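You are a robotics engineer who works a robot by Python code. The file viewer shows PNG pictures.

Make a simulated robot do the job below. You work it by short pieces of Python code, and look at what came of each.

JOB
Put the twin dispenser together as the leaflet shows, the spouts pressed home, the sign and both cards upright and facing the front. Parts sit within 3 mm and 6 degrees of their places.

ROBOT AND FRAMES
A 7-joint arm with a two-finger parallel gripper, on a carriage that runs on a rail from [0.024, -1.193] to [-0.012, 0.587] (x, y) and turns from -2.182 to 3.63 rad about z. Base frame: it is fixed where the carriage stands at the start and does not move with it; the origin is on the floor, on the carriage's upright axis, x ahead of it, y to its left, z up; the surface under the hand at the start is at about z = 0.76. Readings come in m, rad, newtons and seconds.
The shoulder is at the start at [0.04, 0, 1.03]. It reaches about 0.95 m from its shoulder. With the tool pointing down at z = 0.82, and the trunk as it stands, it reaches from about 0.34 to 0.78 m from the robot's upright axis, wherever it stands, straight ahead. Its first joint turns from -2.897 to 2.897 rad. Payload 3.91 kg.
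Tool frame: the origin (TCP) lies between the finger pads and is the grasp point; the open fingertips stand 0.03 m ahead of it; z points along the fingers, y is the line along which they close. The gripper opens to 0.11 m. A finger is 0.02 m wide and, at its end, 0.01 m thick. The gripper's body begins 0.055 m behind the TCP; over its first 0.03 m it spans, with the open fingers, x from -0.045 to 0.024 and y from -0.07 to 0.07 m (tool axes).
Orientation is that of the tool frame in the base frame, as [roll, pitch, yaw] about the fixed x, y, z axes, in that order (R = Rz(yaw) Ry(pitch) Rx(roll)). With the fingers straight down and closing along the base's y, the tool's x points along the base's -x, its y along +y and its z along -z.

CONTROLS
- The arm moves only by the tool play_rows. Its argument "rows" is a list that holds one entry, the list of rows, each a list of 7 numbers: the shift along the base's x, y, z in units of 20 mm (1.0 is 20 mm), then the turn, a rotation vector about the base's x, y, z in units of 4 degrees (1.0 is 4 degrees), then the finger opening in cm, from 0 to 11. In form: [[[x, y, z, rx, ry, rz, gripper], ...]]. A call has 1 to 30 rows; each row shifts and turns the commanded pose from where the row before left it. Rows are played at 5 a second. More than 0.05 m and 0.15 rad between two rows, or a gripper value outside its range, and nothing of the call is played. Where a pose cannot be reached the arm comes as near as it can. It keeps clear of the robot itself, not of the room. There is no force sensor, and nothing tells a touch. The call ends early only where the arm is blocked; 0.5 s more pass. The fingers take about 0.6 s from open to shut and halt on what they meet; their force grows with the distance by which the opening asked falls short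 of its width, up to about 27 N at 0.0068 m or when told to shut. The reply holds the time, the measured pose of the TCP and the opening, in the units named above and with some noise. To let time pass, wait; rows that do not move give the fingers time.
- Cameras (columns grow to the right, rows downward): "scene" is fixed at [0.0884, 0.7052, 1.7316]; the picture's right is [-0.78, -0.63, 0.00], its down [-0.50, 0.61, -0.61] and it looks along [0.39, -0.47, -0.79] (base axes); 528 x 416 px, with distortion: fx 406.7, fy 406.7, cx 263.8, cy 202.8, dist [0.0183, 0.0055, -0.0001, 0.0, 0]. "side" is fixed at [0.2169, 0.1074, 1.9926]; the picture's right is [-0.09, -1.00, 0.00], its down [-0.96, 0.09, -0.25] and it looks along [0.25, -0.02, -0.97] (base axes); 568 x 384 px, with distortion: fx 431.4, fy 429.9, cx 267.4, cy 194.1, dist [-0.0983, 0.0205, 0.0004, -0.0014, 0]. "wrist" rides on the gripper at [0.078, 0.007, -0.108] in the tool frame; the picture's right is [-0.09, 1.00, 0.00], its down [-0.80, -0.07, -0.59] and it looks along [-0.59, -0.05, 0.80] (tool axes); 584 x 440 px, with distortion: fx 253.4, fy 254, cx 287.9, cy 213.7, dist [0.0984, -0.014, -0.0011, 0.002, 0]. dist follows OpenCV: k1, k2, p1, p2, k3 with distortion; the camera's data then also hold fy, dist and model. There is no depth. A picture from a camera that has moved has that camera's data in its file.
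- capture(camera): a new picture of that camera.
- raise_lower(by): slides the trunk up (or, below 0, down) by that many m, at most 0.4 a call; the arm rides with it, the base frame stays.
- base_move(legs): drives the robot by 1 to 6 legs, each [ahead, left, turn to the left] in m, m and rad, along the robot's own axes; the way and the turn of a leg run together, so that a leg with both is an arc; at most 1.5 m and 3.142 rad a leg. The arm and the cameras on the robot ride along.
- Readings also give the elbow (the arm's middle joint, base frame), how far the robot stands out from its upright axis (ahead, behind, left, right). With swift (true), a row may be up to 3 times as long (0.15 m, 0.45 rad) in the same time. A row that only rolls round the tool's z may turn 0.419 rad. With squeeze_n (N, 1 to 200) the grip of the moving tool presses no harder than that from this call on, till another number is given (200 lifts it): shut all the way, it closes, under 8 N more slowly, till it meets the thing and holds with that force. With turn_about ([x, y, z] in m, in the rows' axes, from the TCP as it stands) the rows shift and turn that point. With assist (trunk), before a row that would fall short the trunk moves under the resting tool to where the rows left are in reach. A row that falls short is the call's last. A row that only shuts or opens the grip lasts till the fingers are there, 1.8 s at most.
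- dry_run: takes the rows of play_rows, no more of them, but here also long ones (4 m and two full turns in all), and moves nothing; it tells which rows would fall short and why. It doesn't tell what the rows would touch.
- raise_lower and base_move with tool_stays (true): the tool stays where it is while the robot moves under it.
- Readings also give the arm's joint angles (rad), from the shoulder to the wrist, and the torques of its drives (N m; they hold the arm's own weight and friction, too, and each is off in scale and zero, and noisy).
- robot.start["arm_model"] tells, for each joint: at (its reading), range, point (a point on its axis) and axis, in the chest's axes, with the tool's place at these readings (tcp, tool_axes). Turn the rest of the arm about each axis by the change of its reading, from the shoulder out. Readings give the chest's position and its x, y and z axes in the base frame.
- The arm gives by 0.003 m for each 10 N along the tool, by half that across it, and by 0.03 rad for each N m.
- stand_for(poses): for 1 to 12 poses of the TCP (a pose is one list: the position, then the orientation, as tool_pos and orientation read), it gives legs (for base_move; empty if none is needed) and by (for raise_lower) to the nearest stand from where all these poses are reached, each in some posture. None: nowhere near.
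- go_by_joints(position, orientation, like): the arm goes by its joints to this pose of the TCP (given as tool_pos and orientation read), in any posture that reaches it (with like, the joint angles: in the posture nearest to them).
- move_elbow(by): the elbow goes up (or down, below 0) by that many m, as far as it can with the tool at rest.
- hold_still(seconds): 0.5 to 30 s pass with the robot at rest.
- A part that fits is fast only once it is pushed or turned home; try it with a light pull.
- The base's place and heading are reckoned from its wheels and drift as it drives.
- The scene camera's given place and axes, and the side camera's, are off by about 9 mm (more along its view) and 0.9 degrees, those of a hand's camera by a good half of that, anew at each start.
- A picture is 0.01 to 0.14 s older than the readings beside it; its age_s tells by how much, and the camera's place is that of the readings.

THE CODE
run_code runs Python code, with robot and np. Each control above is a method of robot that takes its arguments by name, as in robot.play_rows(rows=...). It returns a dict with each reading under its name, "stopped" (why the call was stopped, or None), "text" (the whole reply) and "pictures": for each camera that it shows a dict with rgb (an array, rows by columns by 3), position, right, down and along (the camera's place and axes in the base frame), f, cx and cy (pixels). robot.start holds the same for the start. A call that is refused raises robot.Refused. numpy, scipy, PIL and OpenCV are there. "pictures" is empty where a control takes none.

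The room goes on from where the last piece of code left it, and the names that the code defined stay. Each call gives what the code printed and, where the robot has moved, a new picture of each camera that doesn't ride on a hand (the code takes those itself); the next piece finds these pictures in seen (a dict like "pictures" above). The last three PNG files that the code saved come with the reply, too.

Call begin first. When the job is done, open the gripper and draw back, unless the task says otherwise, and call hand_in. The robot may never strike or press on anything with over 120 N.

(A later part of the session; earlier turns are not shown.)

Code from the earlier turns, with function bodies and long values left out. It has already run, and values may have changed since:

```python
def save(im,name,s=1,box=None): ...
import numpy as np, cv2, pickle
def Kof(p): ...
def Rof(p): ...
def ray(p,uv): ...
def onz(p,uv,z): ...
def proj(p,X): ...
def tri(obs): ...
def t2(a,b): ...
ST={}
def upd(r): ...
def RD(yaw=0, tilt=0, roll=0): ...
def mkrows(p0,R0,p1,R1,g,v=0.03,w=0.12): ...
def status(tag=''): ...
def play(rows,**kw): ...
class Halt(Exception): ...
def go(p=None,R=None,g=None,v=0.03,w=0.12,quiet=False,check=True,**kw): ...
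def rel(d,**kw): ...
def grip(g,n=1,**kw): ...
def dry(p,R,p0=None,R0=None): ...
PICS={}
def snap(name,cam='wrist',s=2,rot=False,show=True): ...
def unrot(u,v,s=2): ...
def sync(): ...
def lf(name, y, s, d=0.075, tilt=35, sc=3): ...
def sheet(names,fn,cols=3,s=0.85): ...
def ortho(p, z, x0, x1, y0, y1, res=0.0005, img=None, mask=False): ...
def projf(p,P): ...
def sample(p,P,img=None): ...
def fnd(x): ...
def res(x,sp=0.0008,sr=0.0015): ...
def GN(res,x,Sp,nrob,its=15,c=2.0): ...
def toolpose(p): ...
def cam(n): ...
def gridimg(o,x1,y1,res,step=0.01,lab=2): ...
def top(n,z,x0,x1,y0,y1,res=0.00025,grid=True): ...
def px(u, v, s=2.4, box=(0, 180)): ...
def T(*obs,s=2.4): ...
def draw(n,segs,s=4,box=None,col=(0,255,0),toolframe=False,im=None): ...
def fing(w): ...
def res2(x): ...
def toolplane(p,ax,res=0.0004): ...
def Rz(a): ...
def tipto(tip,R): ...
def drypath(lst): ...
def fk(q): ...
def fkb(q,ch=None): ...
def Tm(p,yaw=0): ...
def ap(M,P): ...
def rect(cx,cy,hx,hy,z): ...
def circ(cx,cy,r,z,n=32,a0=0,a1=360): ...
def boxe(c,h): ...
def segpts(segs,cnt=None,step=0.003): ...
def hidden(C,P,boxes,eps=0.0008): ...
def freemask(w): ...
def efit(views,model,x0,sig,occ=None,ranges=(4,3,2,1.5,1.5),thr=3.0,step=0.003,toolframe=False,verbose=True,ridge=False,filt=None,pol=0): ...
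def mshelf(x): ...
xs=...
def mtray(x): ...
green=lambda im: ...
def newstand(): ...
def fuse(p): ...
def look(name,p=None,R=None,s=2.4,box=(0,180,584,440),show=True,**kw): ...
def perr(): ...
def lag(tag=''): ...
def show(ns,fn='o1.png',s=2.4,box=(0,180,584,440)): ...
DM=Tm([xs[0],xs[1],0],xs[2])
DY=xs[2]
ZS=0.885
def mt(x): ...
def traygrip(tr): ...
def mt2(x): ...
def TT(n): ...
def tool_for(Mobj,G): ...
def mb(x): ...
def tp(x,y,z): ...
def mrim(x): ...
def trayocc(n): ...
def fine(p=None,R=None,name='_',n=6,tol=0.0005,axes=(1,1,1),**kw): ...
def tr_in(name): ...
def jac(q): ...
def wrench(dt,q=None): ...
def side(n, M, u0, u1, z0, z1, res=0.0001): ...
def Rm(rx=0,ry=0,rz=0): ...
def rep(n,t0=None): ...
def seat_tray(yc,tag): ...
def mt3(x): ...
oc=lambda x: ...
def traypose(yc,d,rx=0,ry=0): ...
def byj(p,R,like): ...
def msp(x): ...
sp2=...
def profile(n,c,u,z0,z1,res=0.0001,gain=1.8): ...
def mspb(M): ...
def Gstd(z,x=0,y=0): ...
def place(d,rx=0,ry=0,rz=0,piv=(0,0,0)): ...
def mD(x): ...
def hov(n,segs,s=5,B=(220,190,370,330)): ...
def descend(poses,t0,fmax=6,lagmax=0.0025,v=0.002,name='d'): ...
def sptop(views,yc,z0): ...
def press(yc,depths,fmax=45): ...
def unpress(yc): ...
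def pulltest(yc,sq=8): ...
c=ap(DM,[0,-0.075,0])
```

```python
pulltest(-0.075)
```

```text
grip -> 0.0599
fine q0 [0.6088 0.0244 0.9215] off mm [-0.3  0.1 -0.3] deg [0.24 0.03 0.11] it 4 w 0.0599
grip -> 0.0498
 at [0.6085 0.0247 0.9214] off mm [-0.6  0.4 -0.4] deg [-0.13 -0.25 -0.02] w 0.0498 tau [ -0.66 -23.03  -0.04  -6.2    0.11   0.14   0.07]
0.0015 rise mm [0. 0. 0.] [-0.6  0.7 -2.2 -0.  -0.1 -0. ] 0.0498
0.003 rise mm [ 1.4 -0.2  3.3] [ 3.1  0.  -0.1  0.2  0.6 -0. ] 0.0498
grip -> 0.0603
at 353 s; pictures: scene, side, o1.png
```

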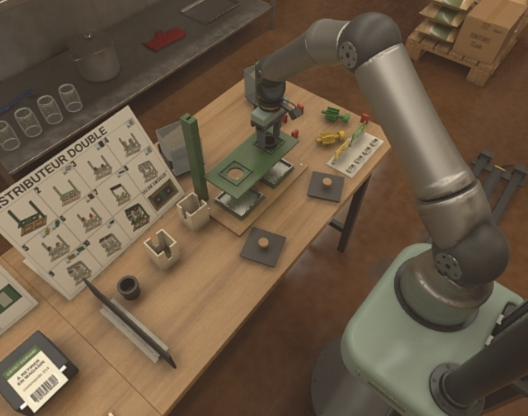

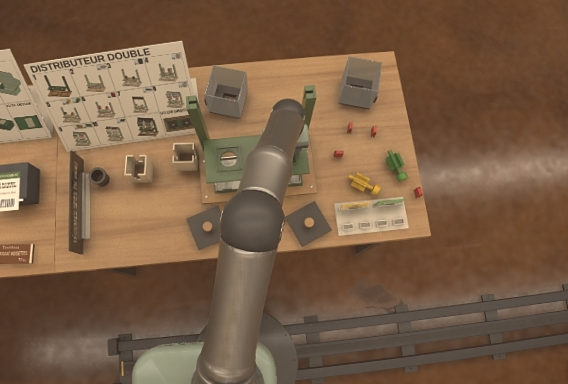

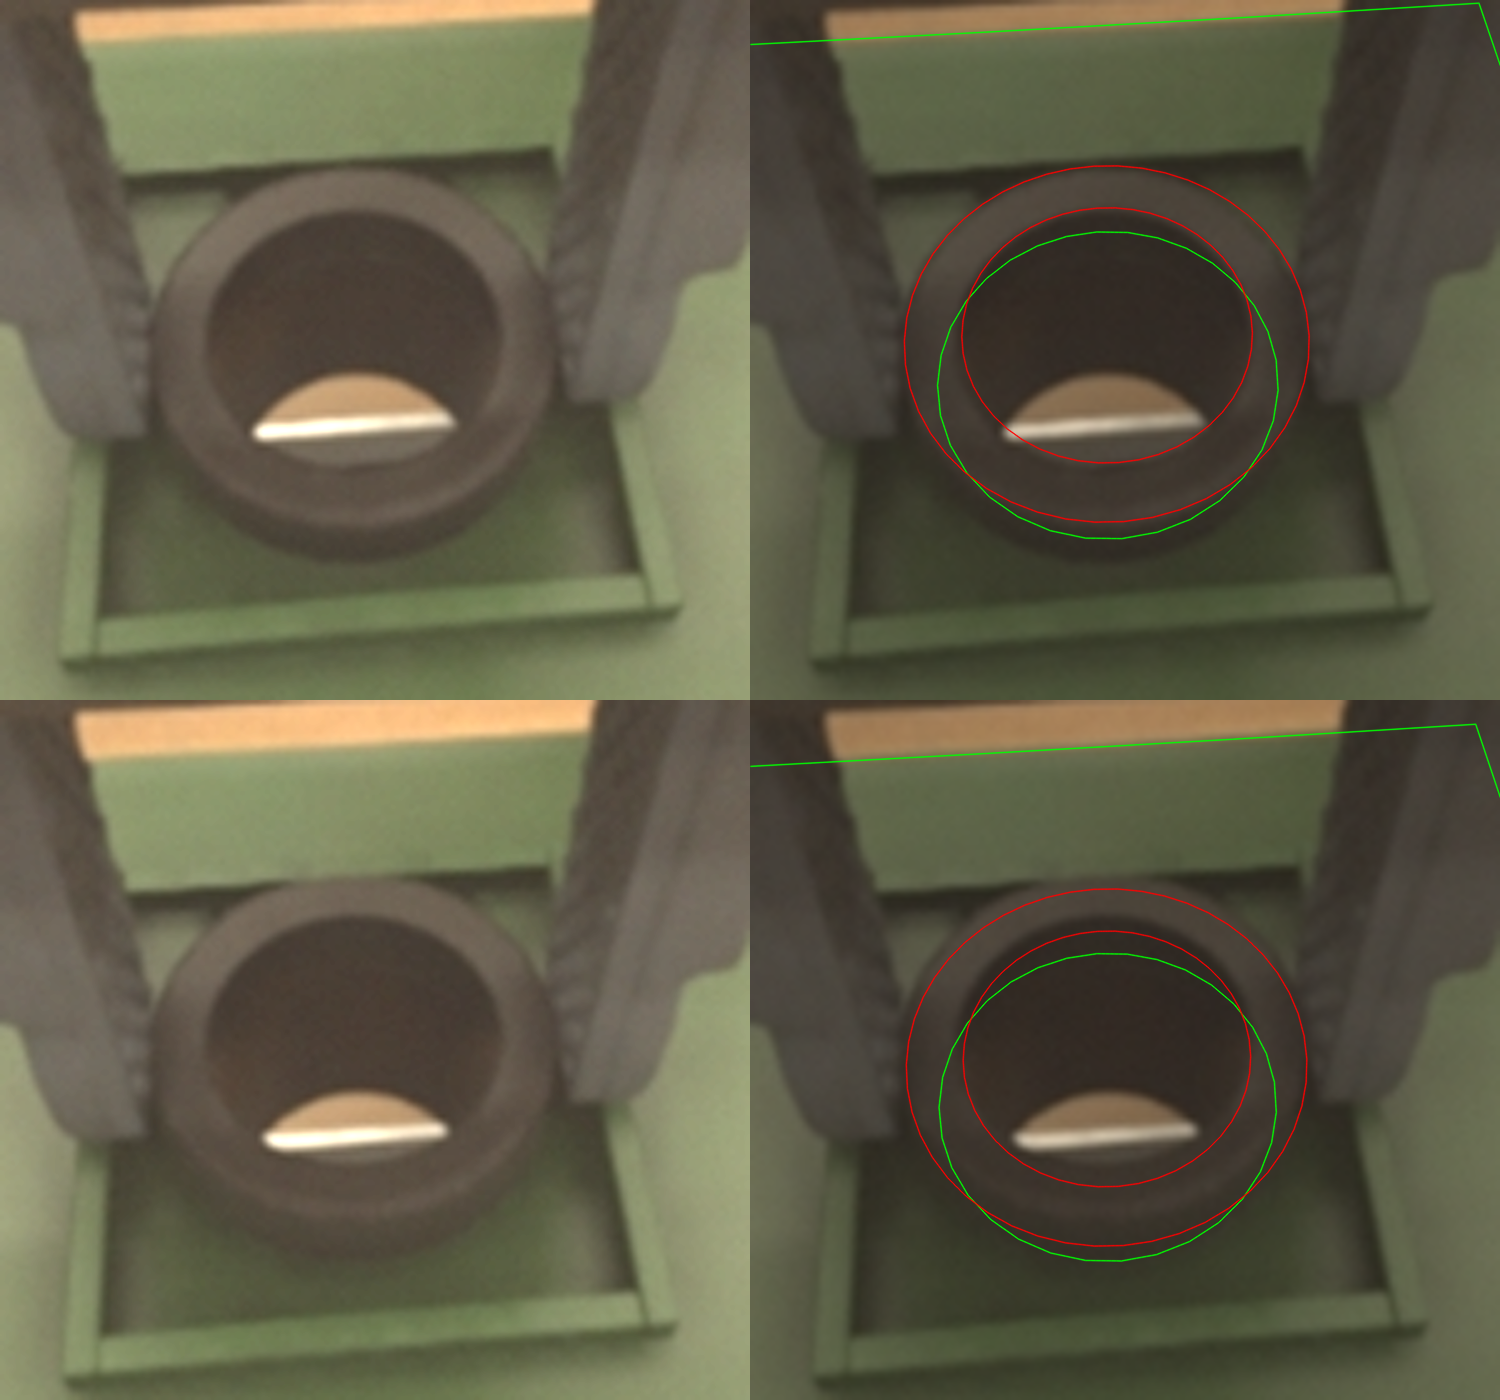

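```python
rel([0,0,0.03],v=0.01,quiet=True)
grip(0.034,3)
go(ap(DM,[0,0,0.95]),quiet=True)
def touch(xy,z0,depths):
    fine(ap(DM,[*xy,z0+0.03+0.004]),RD(DY),'p0',v=0.005,tol=0.001);t0=ST['tau'].copy()
    for dz in depths:
        look('p1',ap(DM,[*xy,z0+0.03-dz]),show=False,v=0.002);F=wrench(ST['tau']-t0)
        print('cmd %.1f tip z %.1f'%(dz*1000,(ST['ep'][2]-0.03)*1000),'F',F.round(1))
    rel([0,0,0.03],v=0.005,quiet=True)
touch((0,0),0.885,[0,0.002,0.003,0.004,0.005])
print(ST['r']['text'])
```

```text
grip -> 0.0343
fine p0 [0.6077 0.0997 0.9191] off mm [0.  0.4 0.1] deg [-0.09 -0.23  0.02] it 1 w 0.0343
cmd 0.0 tip z 885.5 F [ 0.5  0.1 -0.5 -0.   0.1  0. ]
cmd 2.0 tip z 884.9 F [-1.8  0.1  2.5 -0.1 -0.2  0. ]
cmd 3.0 tip z 884.8 F [-1.1  0.2  5.8  0.1 -0.   0.1]
cmd 4.0 tip z 884.5 F [ 0.1 -1.3  7.6  0.   0.1  0. ]
cmd 5.0 tip z 885.0 F [-0.9 -1.1  7.9  0.  -0.1  0. ]
clock: 364.9
tool_pos: [0.6065, 0.098, 0.9415]
orientation: [-3.14, 0.003, -3.124]
grip_width: 0.0341
joint angles: [0.148, 0.787, -0.031, 1.559, 0.03, 0.792, -0.222]
joint torques: [-0.13, -22.35, -0.39, -5.9, 0.05, 0.13, 0.01]
elbow: [0.3279, 0.1537, 1.3707]
joints allow a turn about the tool's z of: [3.84, -3.491]
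trunk travel left (down, up): [-0.574, 0.016]
robot x, y, heading: [-0.0034, 0.2034, -0.006]
stands out: [0.664, 0.209, 0.596, 1.61]
chest position: [-0.0042, 0.2041, 1.1292]
chest axes: [[0.9999, -0.0112, 0.0], [0.0112, 0.9999, 0.0], [0.0, 0.0, 1.0]]
at 365 s; pictures: scene, side
```

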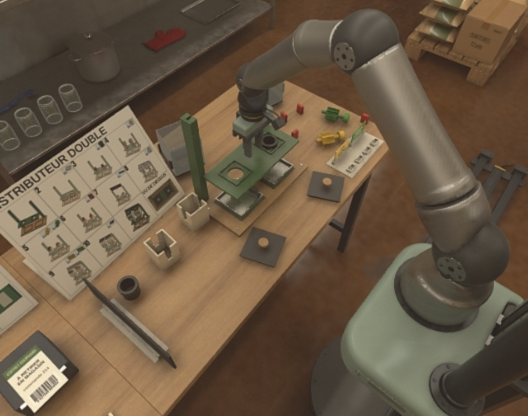

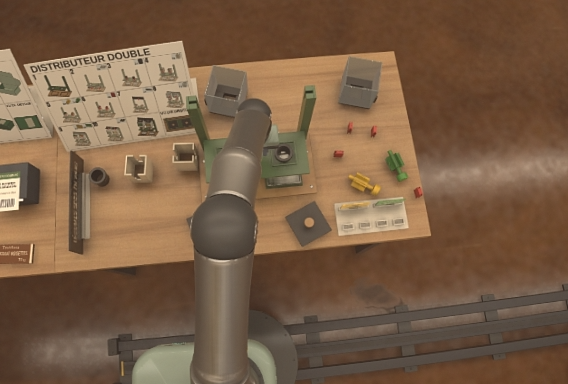

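```python
go([0.55,0.15,1.0],RD(0),quiet=True);go([0.52,0.45,0.97],RD(20,20),quiet=True,g=0.11)
R=RD(25,45);tip=np.array([0.6157,0.5647,0])+Rz(25)@[-0.085,0,0]+[0,0,0.80]
drypath([(tipto(tip,R)+[0,0,0.05],R),(tipto(tip,R),R)])
print(tip)
```

```text
[2, 3] every row is in reach
[0.5387 0.5288 0.8   ]
at 369 s; pictures: scene, side
```

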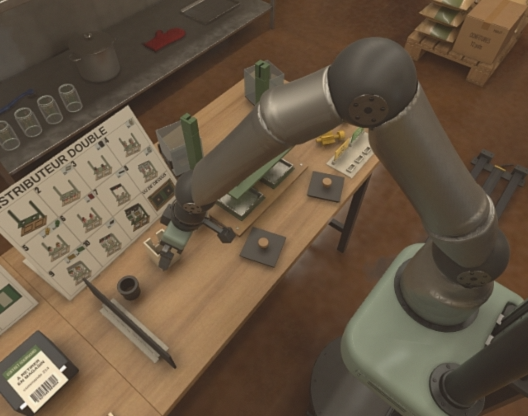

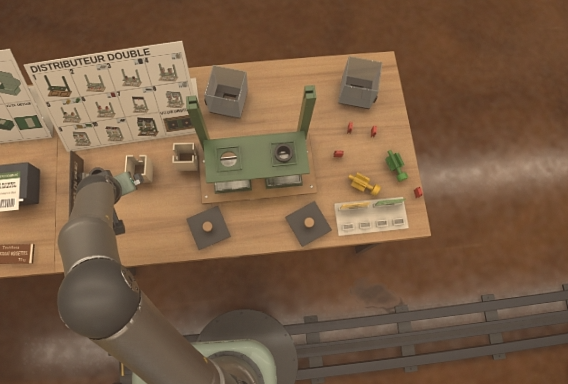

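```python
go(tipto(tip,R)+[0,0,0.08],R,quiet=True,g=0.06)
look('s11',tipto(tip,R)+[0,0,0.0],R,show=False,v=0.015)
look('s12',tipto(tip,R)+[0,0,-0.015],R,show=False,v=0.01)
go(tipto(tip,R)+[0,0,0.08],R,quiet=True)
save(np.hstack([profile(n,sp2,0.035,0.75,0.82) for n in('s11','s12')]),'o1.png')
show(['s12'],'o2.png')
```

```text
at 374 s; pictures: scene, side, o1.png, o2.png
```

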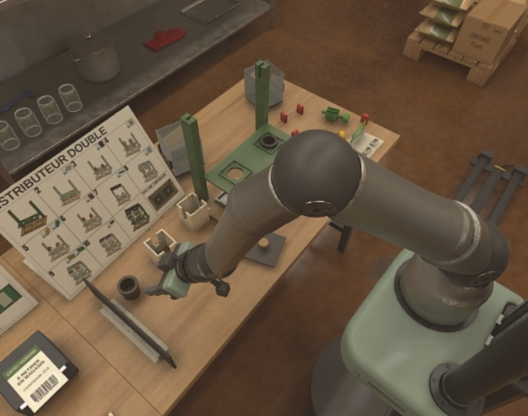

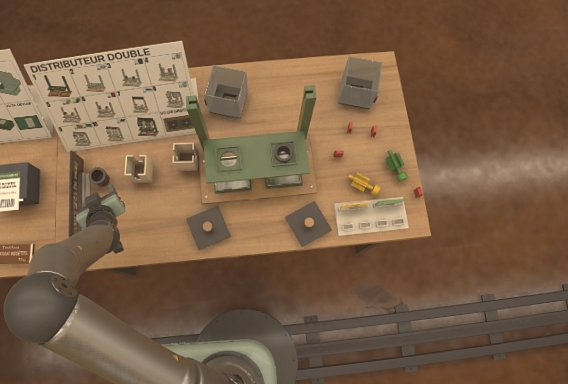

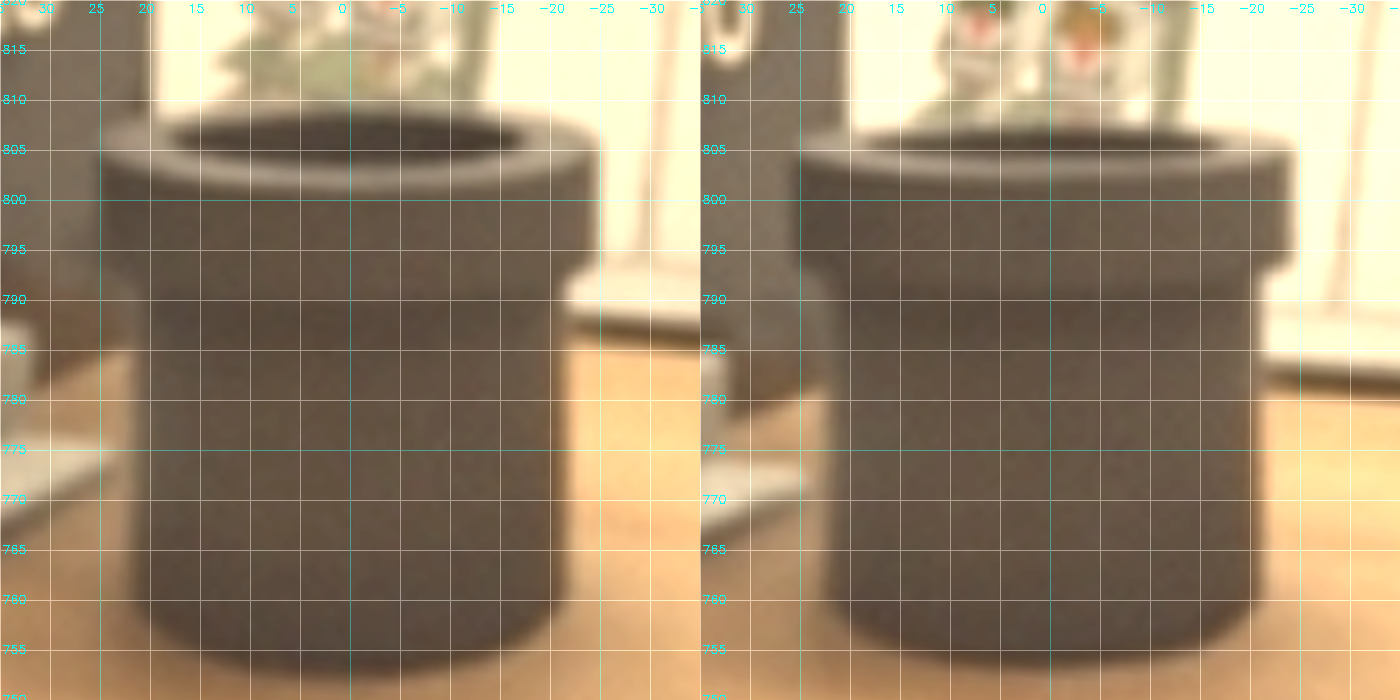

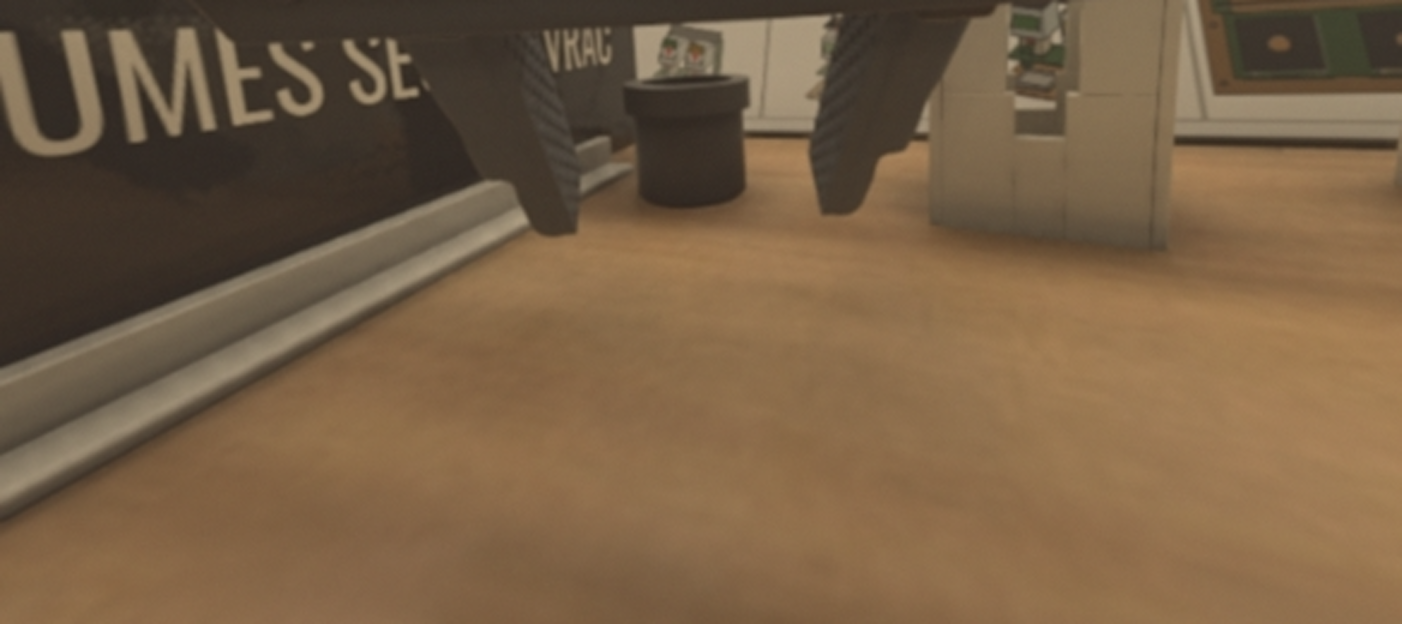

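```python
go([0.58,0.54,0.95],RD(50,0),g=0.07,quiet=True)
R=RD(75,0)
fine([sp2[0],sp2[1],0.88],R,'s3',tol=0.001)
sp2=efit(['s3','s2','c9','c7'],msp,sp2,[.002,.002,.001,.001,.001],thr=2,ranges=(2,1.5,1.5))
status();show(['s3'])
```

```text
fine s3 [0.6158 0.5645 0.8801] off mm [ 0.1 -0.2  0.1] deg [ 0.04 -0.21 -0.07] it 1 w 0.0701
fit [0.6145 0.564  0.807  0.0252 0.018 ] n [94, 41, 92, 91] med px 0.26
 pos [0.615  0.5647 0.8803] err mm [-0.7 -0.   0.3] deg [ 0.  -0.3 -0.1] w 0.0701 q [-0.41  1.17  0.34  1.01 -0.37  1.01 -0.57] stop None
at 380 s; pictures: scene, side, o1.png
```

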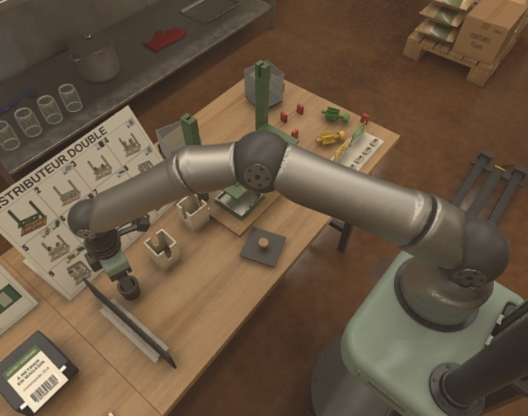

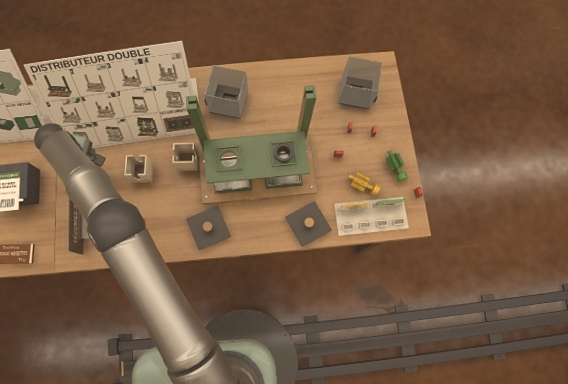

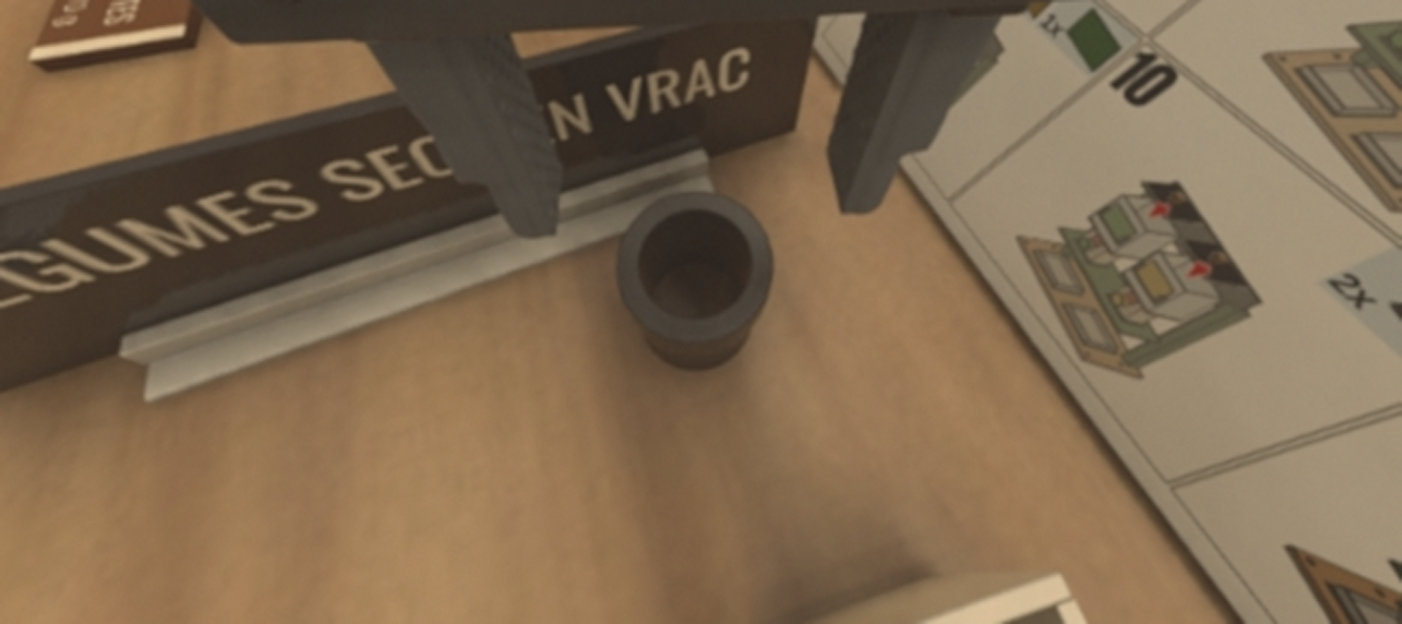

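```python
fine([0.615,0.5643,0.806-0.0055+0.03],R,'s4',v=0.01)
grip(0.0,1,squeeze_n=22);look('s5',show=False);lag()
rel([0,0,0.04],v=0.01,quiet=True);look('s6',show=False)
zz=PICS['s5']['TP'][2]-0.76
G=Gstd(zz)
def mh(x): return mspb(G@Tm([x[0],x[1],0.046+x[2]])@Rm(0,x[3],0)@Tm([0,0,-0.046]))
h=efit(['s6'],mh,[0,0,0,0],[.002,.0005,.0003,1],toolframe=True,ranges=(2,1.5,1.5),thr=2)
G=G@Tm([h[0],0,0]);print(zz)
go([0.58,0.54,1.0],RD(60),quiet=True);go([0.55,0.40,1.0],RD(45),quiet=True);go([0.55,0.2,1.0],quiet=True)
look('s7',*place([0,0.075,ZS+0.03],rz=45),show=False)
fine(*place([0,0.075,ZS+0.003],rz=45),'s8',v=0.01,tol=0.0004);t0=ST['tau'].copy();rep('s8')
save(np.vstack([hov(n,[mD(xs[:4]),mspb(TT(n)@G)]) for n in('s7','s8')]),'o1.png')
```

```text
fine s4 [0.6155 0.5645 0.8301] off mm [ 0.5  0.2 -0.4] deg [ 0.   -0.2  -0.08] it 3 w 0.0701
grip -> 0.0486
 at [0.6155 0.5645 0.8302] off mm [ 0.5  0.2 -0.3] deg [ 0.   -0.2  -0.08] w 0.0486 tau [ -0.26 -26.81   2.43  -6.42  -0.03   0.06   0.05]
fit [-0.0004  0.0002  0.0007 -0.1888] n [84] med px 0.31
0.07016844826545354
fine s8 [0.6071 0.1749 0.9576] off mm [ 0.5  0.3 -0.5] deg [ 0.11 -0.07 -0.4 ] it 5 w 0.0486
s8 [  0.6  75.4 887.5] [ 0.03 -0.13 44.6 ] F
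at 402 s; pictures: scene, side, o1.png
```

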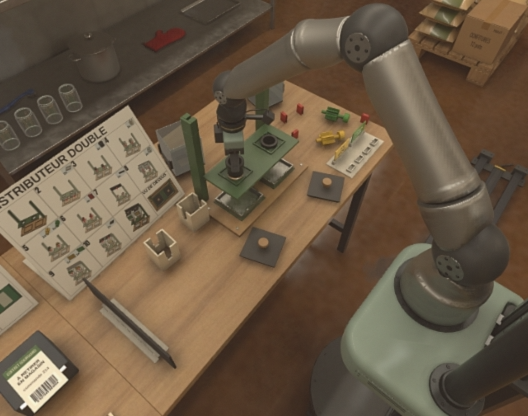

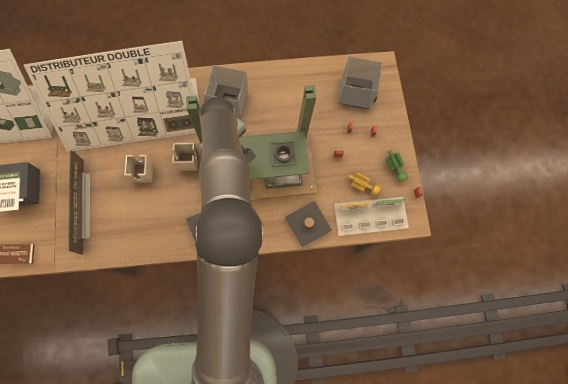

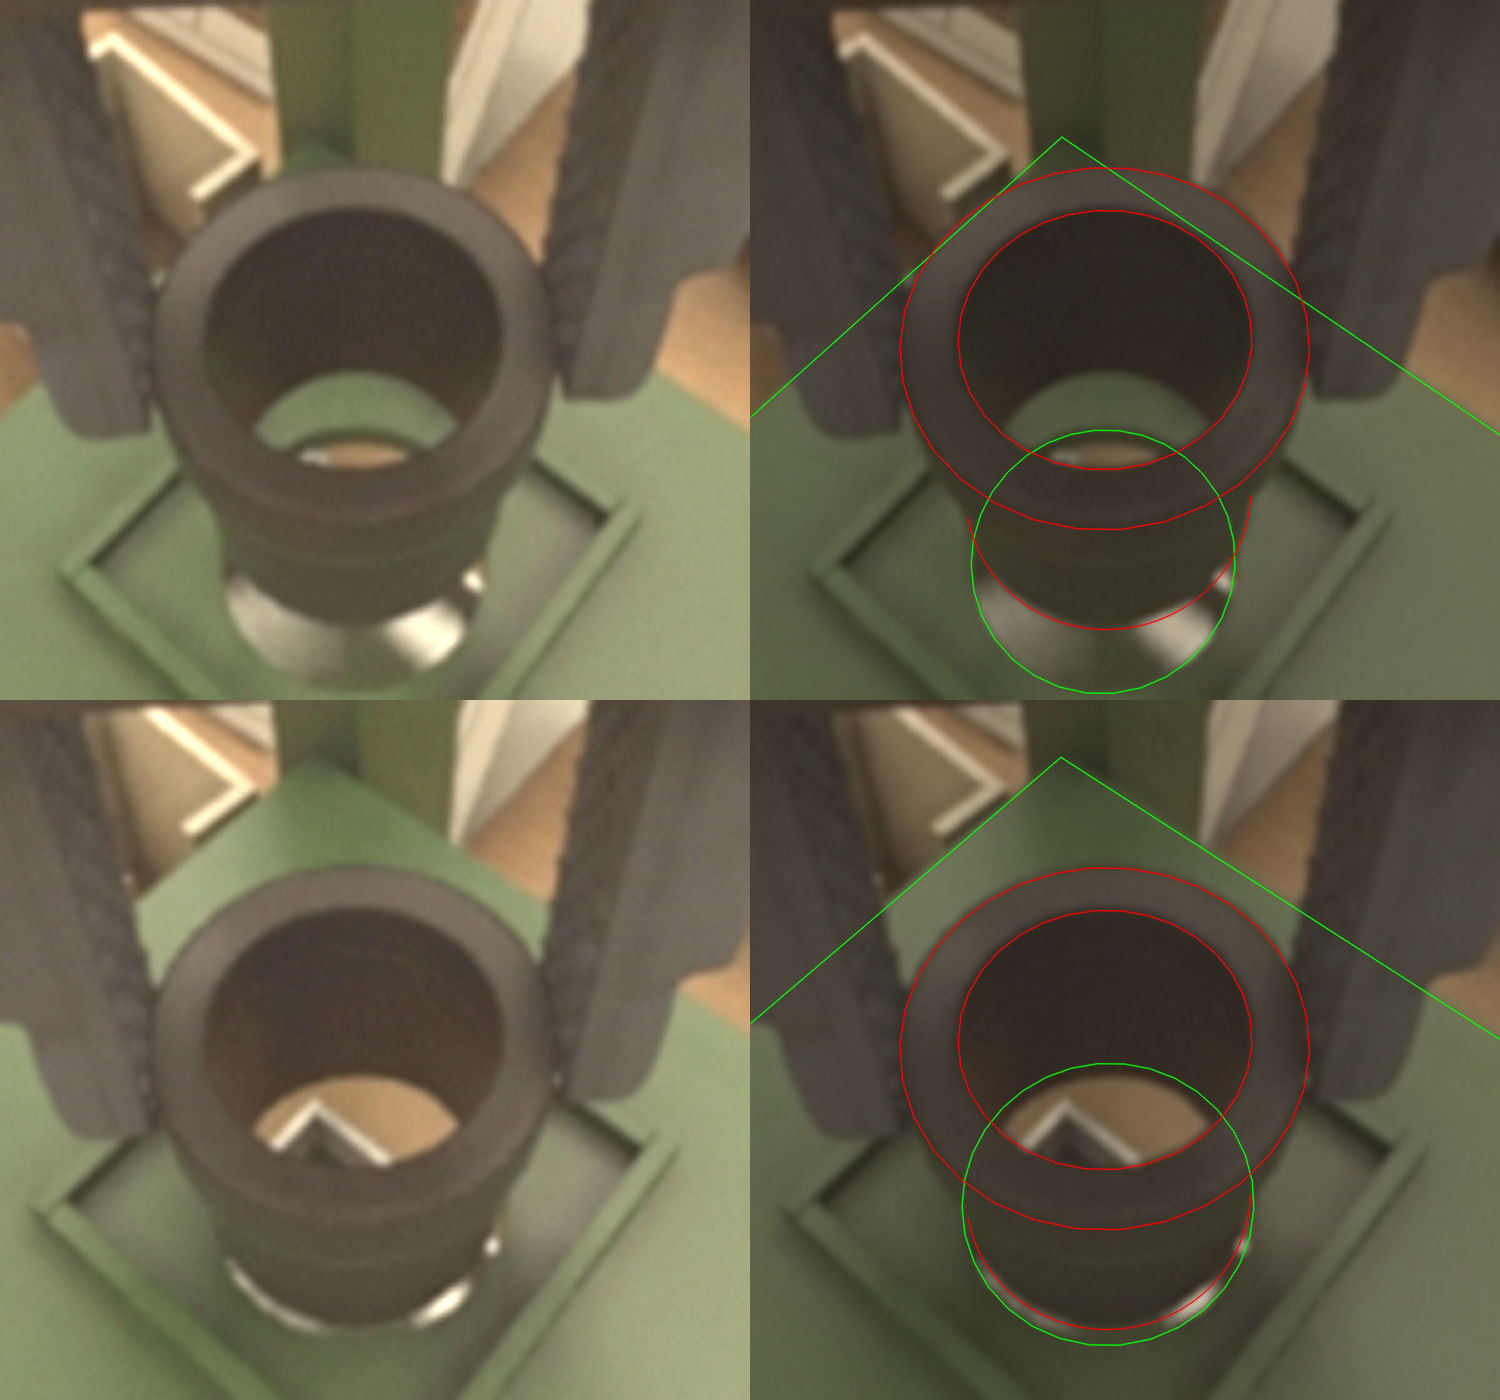

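```python
ok=descend([place([-0.0003,0.0748,ZS+z],rz=45) for z in(-0.002,-0.006,-0.014,-0.022,-0.027,-0.030,-0.032,-0.033,-0.034,-0.035,-0.036,-0.037)],t0,fmax=8,lagmax=0.0035)
save(hov('d',[mD(xs[:4]),mspb(TT('d')@G)]),'o1.png')
```

```text
d [  0.6  75.1 881.7] [ 0.04 -0.14 44.66] F [-1.99 -0.16  0.47  0.05 -0.46 -0.01]
d [  1.2  74.6 876.8] [ 0.1  -0.09 44.65] F [-1.14  0.03 -0.05  0.06 -0.23 -0.02]
d [  1.4  74.4 869.1] [ 0.33 -0.13 44.7 ] F [-1.13  1.88  0.93 -0.01  0.09 -0.03]
d [  0.5  75.1 861.4] [ 0.17 -0.27 44.68] F [-0.77  2.86  0.5  -0.05  0.04 -0.04]
d [ -0.4  74.5 855.8] [ 0.13 -0.18 44.69] F [ 0.66  0.47 -0.34  0.14  0.09  0.01]
d [  0.3  74.9 853.5] [ 0.08 -0.12 44.66] F [ 0.32  0.63 -0.52  0.08  0.08 -0.01]
d [  0.4  74.7 851.4] [ 0.12 -0.15 44.68] F [ 1.12  0.27 -0.5   0.04  0.23  0.02]
d [  0.6  74.8 851.1] [ 0.05 -0.14 44.68] F [-0.26  0.46  2.37 -0.11 -0.09  0.  ]
d [  0.5  74.7 850.6] [ 0.03 -0.24 44.66] F [ 2.13  1.23  4.52 -0.01  0.19 -0.01]
d [  0.7  74.6 850.8] [ 0.03 -0.24 44.66] F [2.16 1.13 6.08 0.11 0.28 0.02]
d [  0.7  74.7 850.9] [ 0.03 -0.23 44.66] F [0.93 1.27 8.17 0.07 0.15 0.02]
  contact: lag 1.9 mm
at 415 s; pictures: scene, side, o1.png
```

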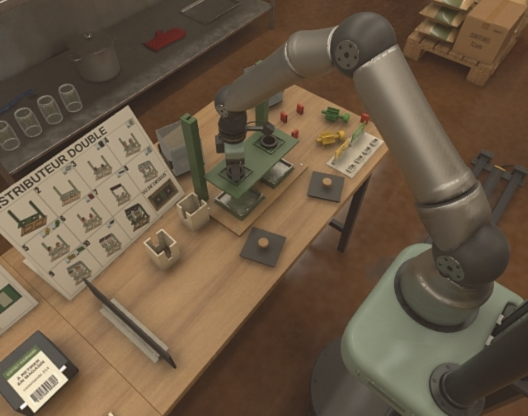

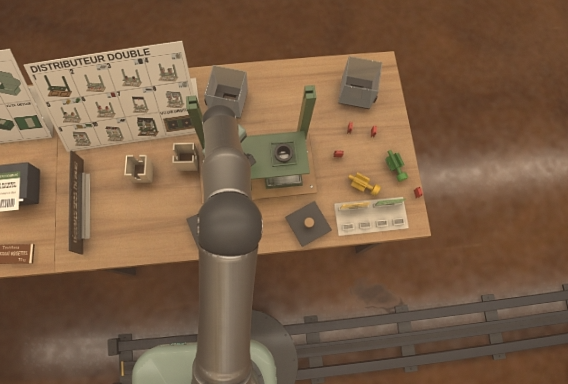

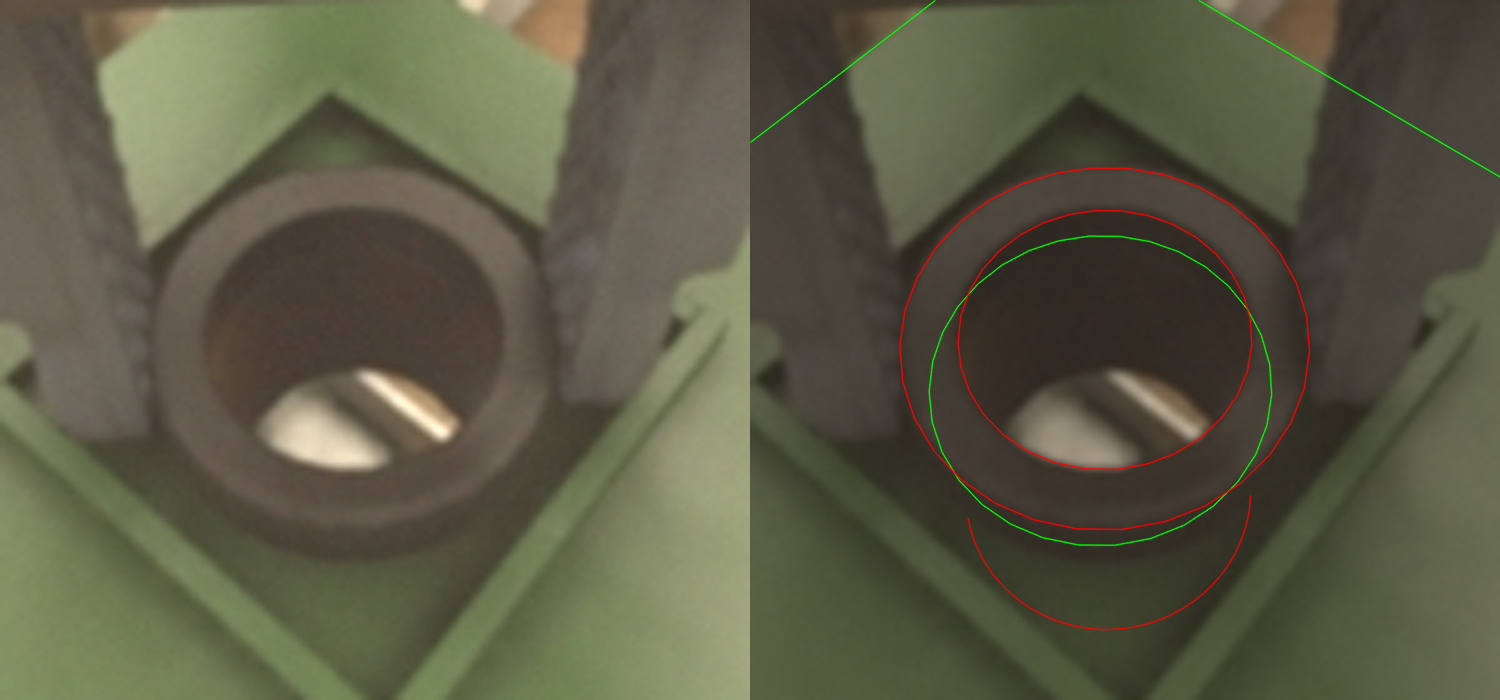

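```python
def zlog(zs,t0,c=(0.0,0.0748),rz=45):
    for z in zs:
        p,R=place([c[0],c[1],ZS+z],rz=rz);r=play(mkrows(ST['cp'],ST['cR'],p,R,ST['g'],0.002));ST['cp']=p
        look('d',show=False);print('cmd %.0f'%(z*1000),(tr_in('d')[:3,3]*1000).round(1),wrench(ST['tau']-t0).round(1)[:3],ST['w'],r['stopped'])
zlog([-0.039,-0.041,-0.036,-0.034,-0.033,-0.032,-0.031,-0.030,-0.029],t0)
save(hov('d',[mD(xs[:4]),mspb(TT('d')@G)]),'o1.png')
```

```text
cmd -39 [  1.   74.6 850.4] [-1.6  0.3 15. ] 0.0486 None
cmd -41 [  1.   74.2 850.4] [-1.   1.1 19. ] 0.0486 None
cmd -36 [  1.   74.  850.7] [-3.   1.8 10.8] 0.0486 None
cmd -34 [  0.8  74.3 850.5] [-0.9  0.5  6.4] 0.0486 None
cmd -33 [  0.8  74.2 850.9] [0.9 0.2 4.3] 0.0486 None
cmd -32 [  0.8  74.2 850.9] [0.5 0.6 2.4] 0.0486 None
cmd -31 [  0.3  75.1 851.8] [ 0.7  0.  -0. ] 0.0486 None
cmd -30 [  0.2  75.5 852.5] [ 0.7 -0.3 -0.1] 0.0486 None
cmd -29 [  0.3  75.1 853.2] [ 0.3 -0.1 -0.3] 0.0486 None
at 424 s; pictures: scene, side, o1.png
```

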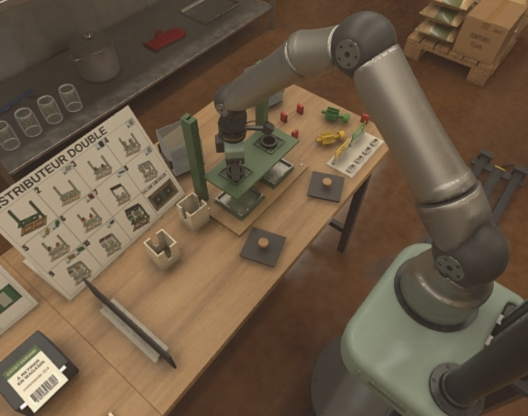

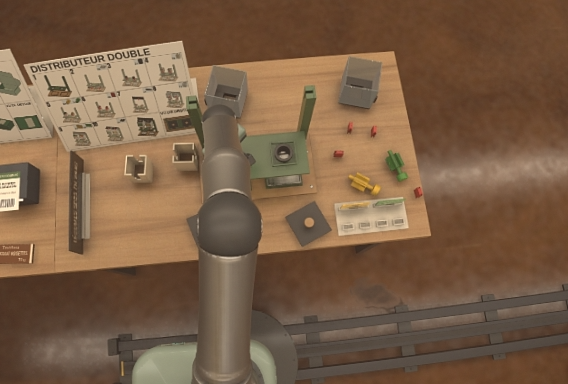

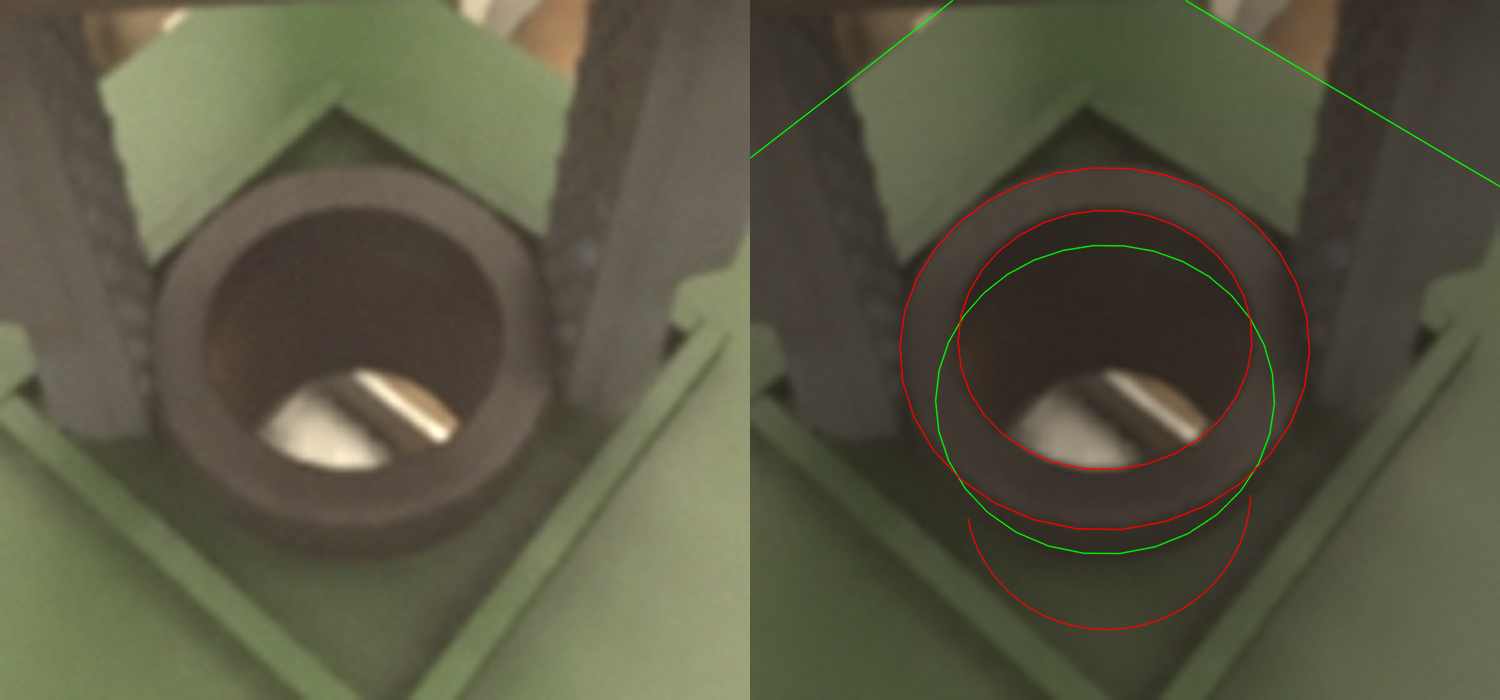

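```python
grip(0.0,1,squeeze_n=200)
zlog([-0.034,-0.042,-0.047,-0.034,-0.032,-0.031,-0.0305,-0.030,-0.0295,-0.029],t0)
save(hov('d',[mD(xs[:4]),mspb(TT('d')@G)]),'o1.png')
```

```text
grip -> 0.0485
cmd -34 [  0.5  75.  850.6] [ 0.4 -0.2  4. ] 0.0485 None
cmd -42 [  0.9  74.9 850.3] [-3.7  0.2 23.3] 0.0485 None
cmd -47 [  0.8  74.4 849.5] [-6.3  1.6 33.9] 0.0485 None
cmd -34 [  0.2  74.4 850.1] [-2.9  0.5  6.5] 0.0485 None
cmd -32 [  0.8  74.3 851.1] [-2.1  1.4 -0.1] 0.0485 None
cmd -31 [  0.9  74.3 851.2] [-0.1  1.3 -0.6] 0.0485 None
cmd -30 [  0.8  74.5 850.8] [ 1.8 -0.  -1. ] 0.0485 None
cmd -30 [  0.4  75.2 852.3] [ 1.2 -0.3 -0.5] 0.0485 None
cmd -30 [  0.9  75.1 852.8] [ 2.4  0.4 -0.7] 0.0485 None
cmd -29 [  0.9  75.1 852.8] [-0.2 -0.2 -0.3] 0.0485 None
at 436 s; pictures: scene, side, o1.png
```

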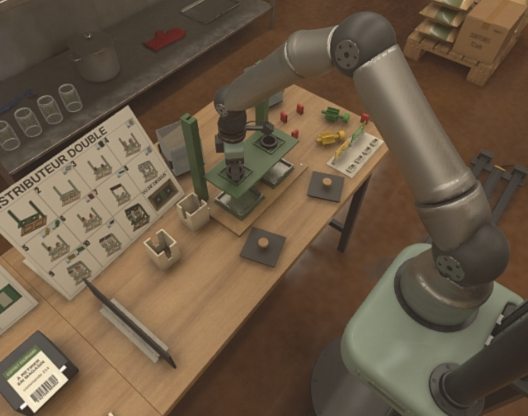

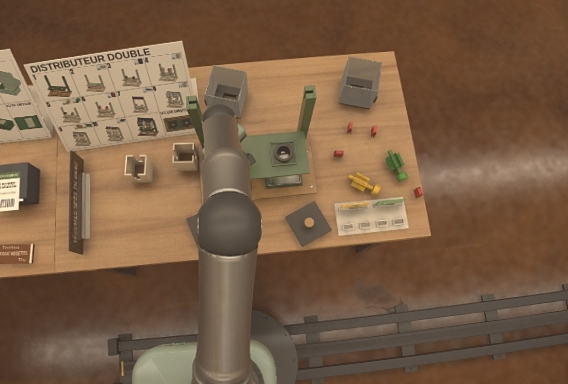

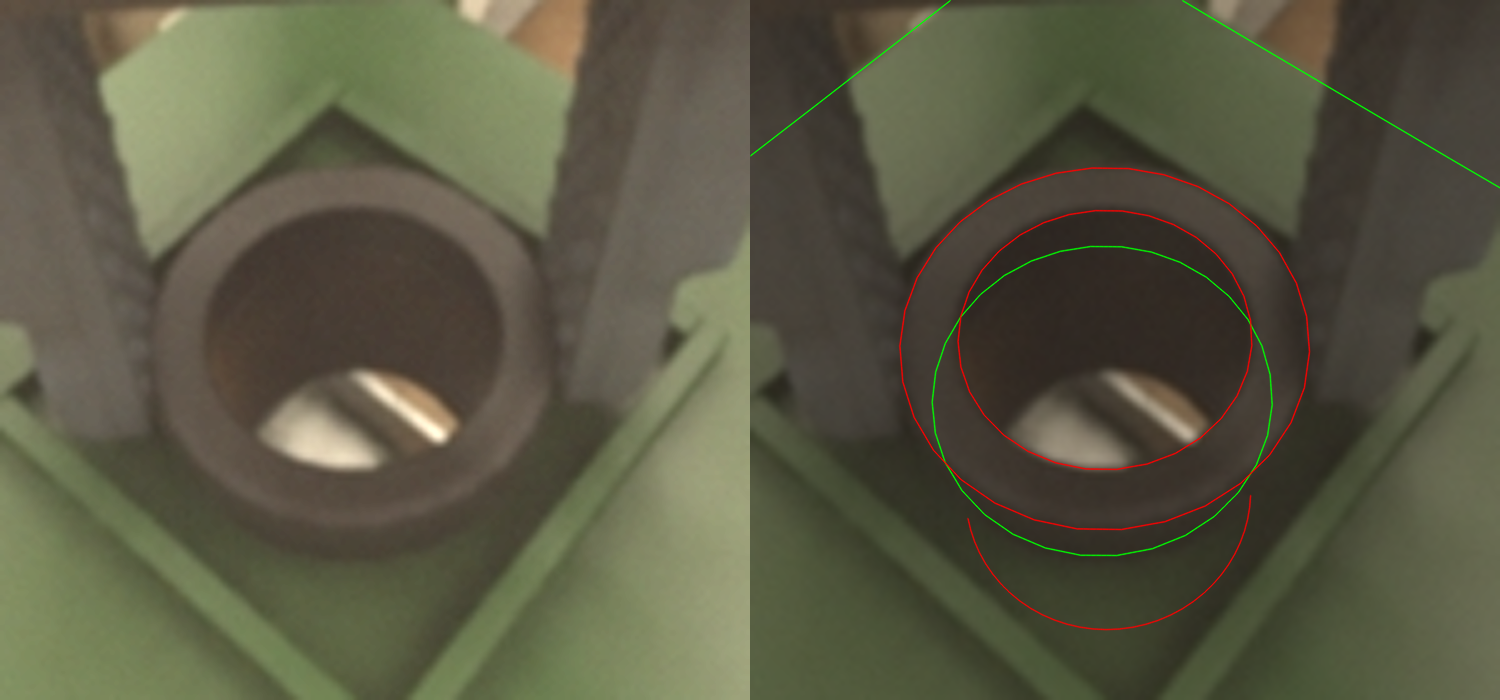

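```python
zlog([-0.032],t0)
grip(0.056,3)
rel([0,0,0.02],v=0.005,quiet=True);go(R=RD(DY),quiet=True)
t0=press(0.075,[0.002,0.010,0.018,0.023],fmax=50)
print(robot.hold_still(seconds=1)['joint torques'])
unpress(0.075)
def pull2(yc,sq=2,steps=(0.0007,0.0014,0.002,0.003)):
    grip(0.056,3,squeeze_n=200)
    fine(ap(DM,[0.0004,yc,0.892+0.03]),RD(DY),'q0',v=0.005,tol=0.0005)
    grip(0.0,1,squeeze_n=sq);grip(0.0,6);look('q1',show=False);t0=ST['tau'].copy();lag()
    def m(x): return [ap(TT('q1'),circ(x[0],x[1],r,x[2],48)) for r in(0.025,0.018)]
    B=(slice(150,235),slice(250,335))
    ref=PICS['q1']['rgb'][B].astype(np.float32)
    for dz in steps:
        look('q2',ap(DM,[0.0004,yc,0.922+dz]),show=False,v=0.001)
        a=PICS['q1']['rgb'].astype(np.float32).mean(2);b=PICS['q2']['rgb'].astype(np.float32).mean(2)
        def edge(im,r0,r1):
            pr=cv2.GaussianBlur(im,(0,0),0.7)[r0:r1,283:303].mean(1);g=np.abs(np.gradient(pr));k=g.argmax();k=min(max(k,1),len(g)-2)
            return r0+k+0.5*(g[k-1]-g[k+1])/(g[k-1]-2*g[k]+g[k+1])
        print(dz,'rise mm',((ST['ep']-PICS['q1']['TP'])*1000).round(1),wrench(ST['tau']-t0).round(1)[:3],ST['w'],'spout px %.2f  frame px %.2f'%(edge(b,202,212)-edge(a,202,212),edge(b,112,123)-edge(a,112,123)))
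    save(np.vstack([hov(n,[mD(xs[:4]),[ap(DM,circ(0.0005,yc,r,0.896,48)) for r in(0.025,0.018)]]) for n in('q1','q2')]),'o1.png')
    grip(0.056,3,squeeze_n=200)
pull2(0.075)
```

```text
cmd -32 [  1.2  74.9 850.7] [1.1 0.  2. ] 0.0485 None
grip -> 0.0564
grip -> 0.0345
fine p0 [0.6059 0.1742 0.9316] off mm [-0.4 -0.1  0.6] deg [ 0.05 -0.25  0.01] it 1 w 0.0345
cmd 2.0 tip z 896.3 xy [ 0.3 -0.4] F [ 2.6 -1.4  3.1 -0.1  0.4 -0. ] 0.0347 None
cmd 10.0 tip z 896.0 xy [ 0.6 -0.4] F [ 0.  -1.6 15.7  0.1  0.3  0. ] 0.0347 None
cmd 18.0 tip z 895.6 xy [ 0.7 -0.2] F [-4.5 -1.  34.4 -0.1  0.1 -0. ] 0.0347 None
cmd 23.0 tip z 895.4 xy [ 0.9 -0.1] F [-7.3  1.6 45.3 -0.1 -0.1 -0. ] 0.0347 None
[0.63, 2.74, -1.2, 3.32, -0.2, -1.33, 0.04]
up at [0.6059 0.1741 0.944 ] off mm [-0.4 -0.1 -1. ] deg [0.09 0.31 0.05] w 0.0345 tau [ -0.24 -21.55  -0.19  -6.06   0.03   0.04   0.03]
grip -> 0.0566
fine q0 [0.6071 0.174  0.9219] off mm [ 0.4 -0.3 -0.1] deg [0.14 0.27 0.13] it 5 w 0.0566
grip -> 0.05
grip -> 0.0501
 at [0.6072 0.1749 0.922 ] off mm [ 0.5  0.7 -0. ] deg [0.16 0.27 0.13] w 0.0501 tau [  0.78 -22.28  -1.    -5.87  -0.23   0.03   0.04]
0.0007 rise mm [-0.7 -0.7  0.6] [-1.2 -0.6  0.2] 0.0501 spout px 0.10  frame px -1.82
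0.0014 rise mm [-0.7 -0.7  0.6] [-0.  -0.6  0.1] 0.0501 spout px 0.13  frame px -2.14
0.002 rise mm [-0.9 -1.2  2.1] [-1.3 -1.6 -0.1] 0.0501 spout px 0.21  frame px -8.55
0.003 rise mm [-0.6 -1.   3. ] [-0.8 -1.5  0.2] 0.0501 spout px 0.22  frame px -0.14
grip -> 0.0561
at 471 s; pictures: scene, side, o1.png
```

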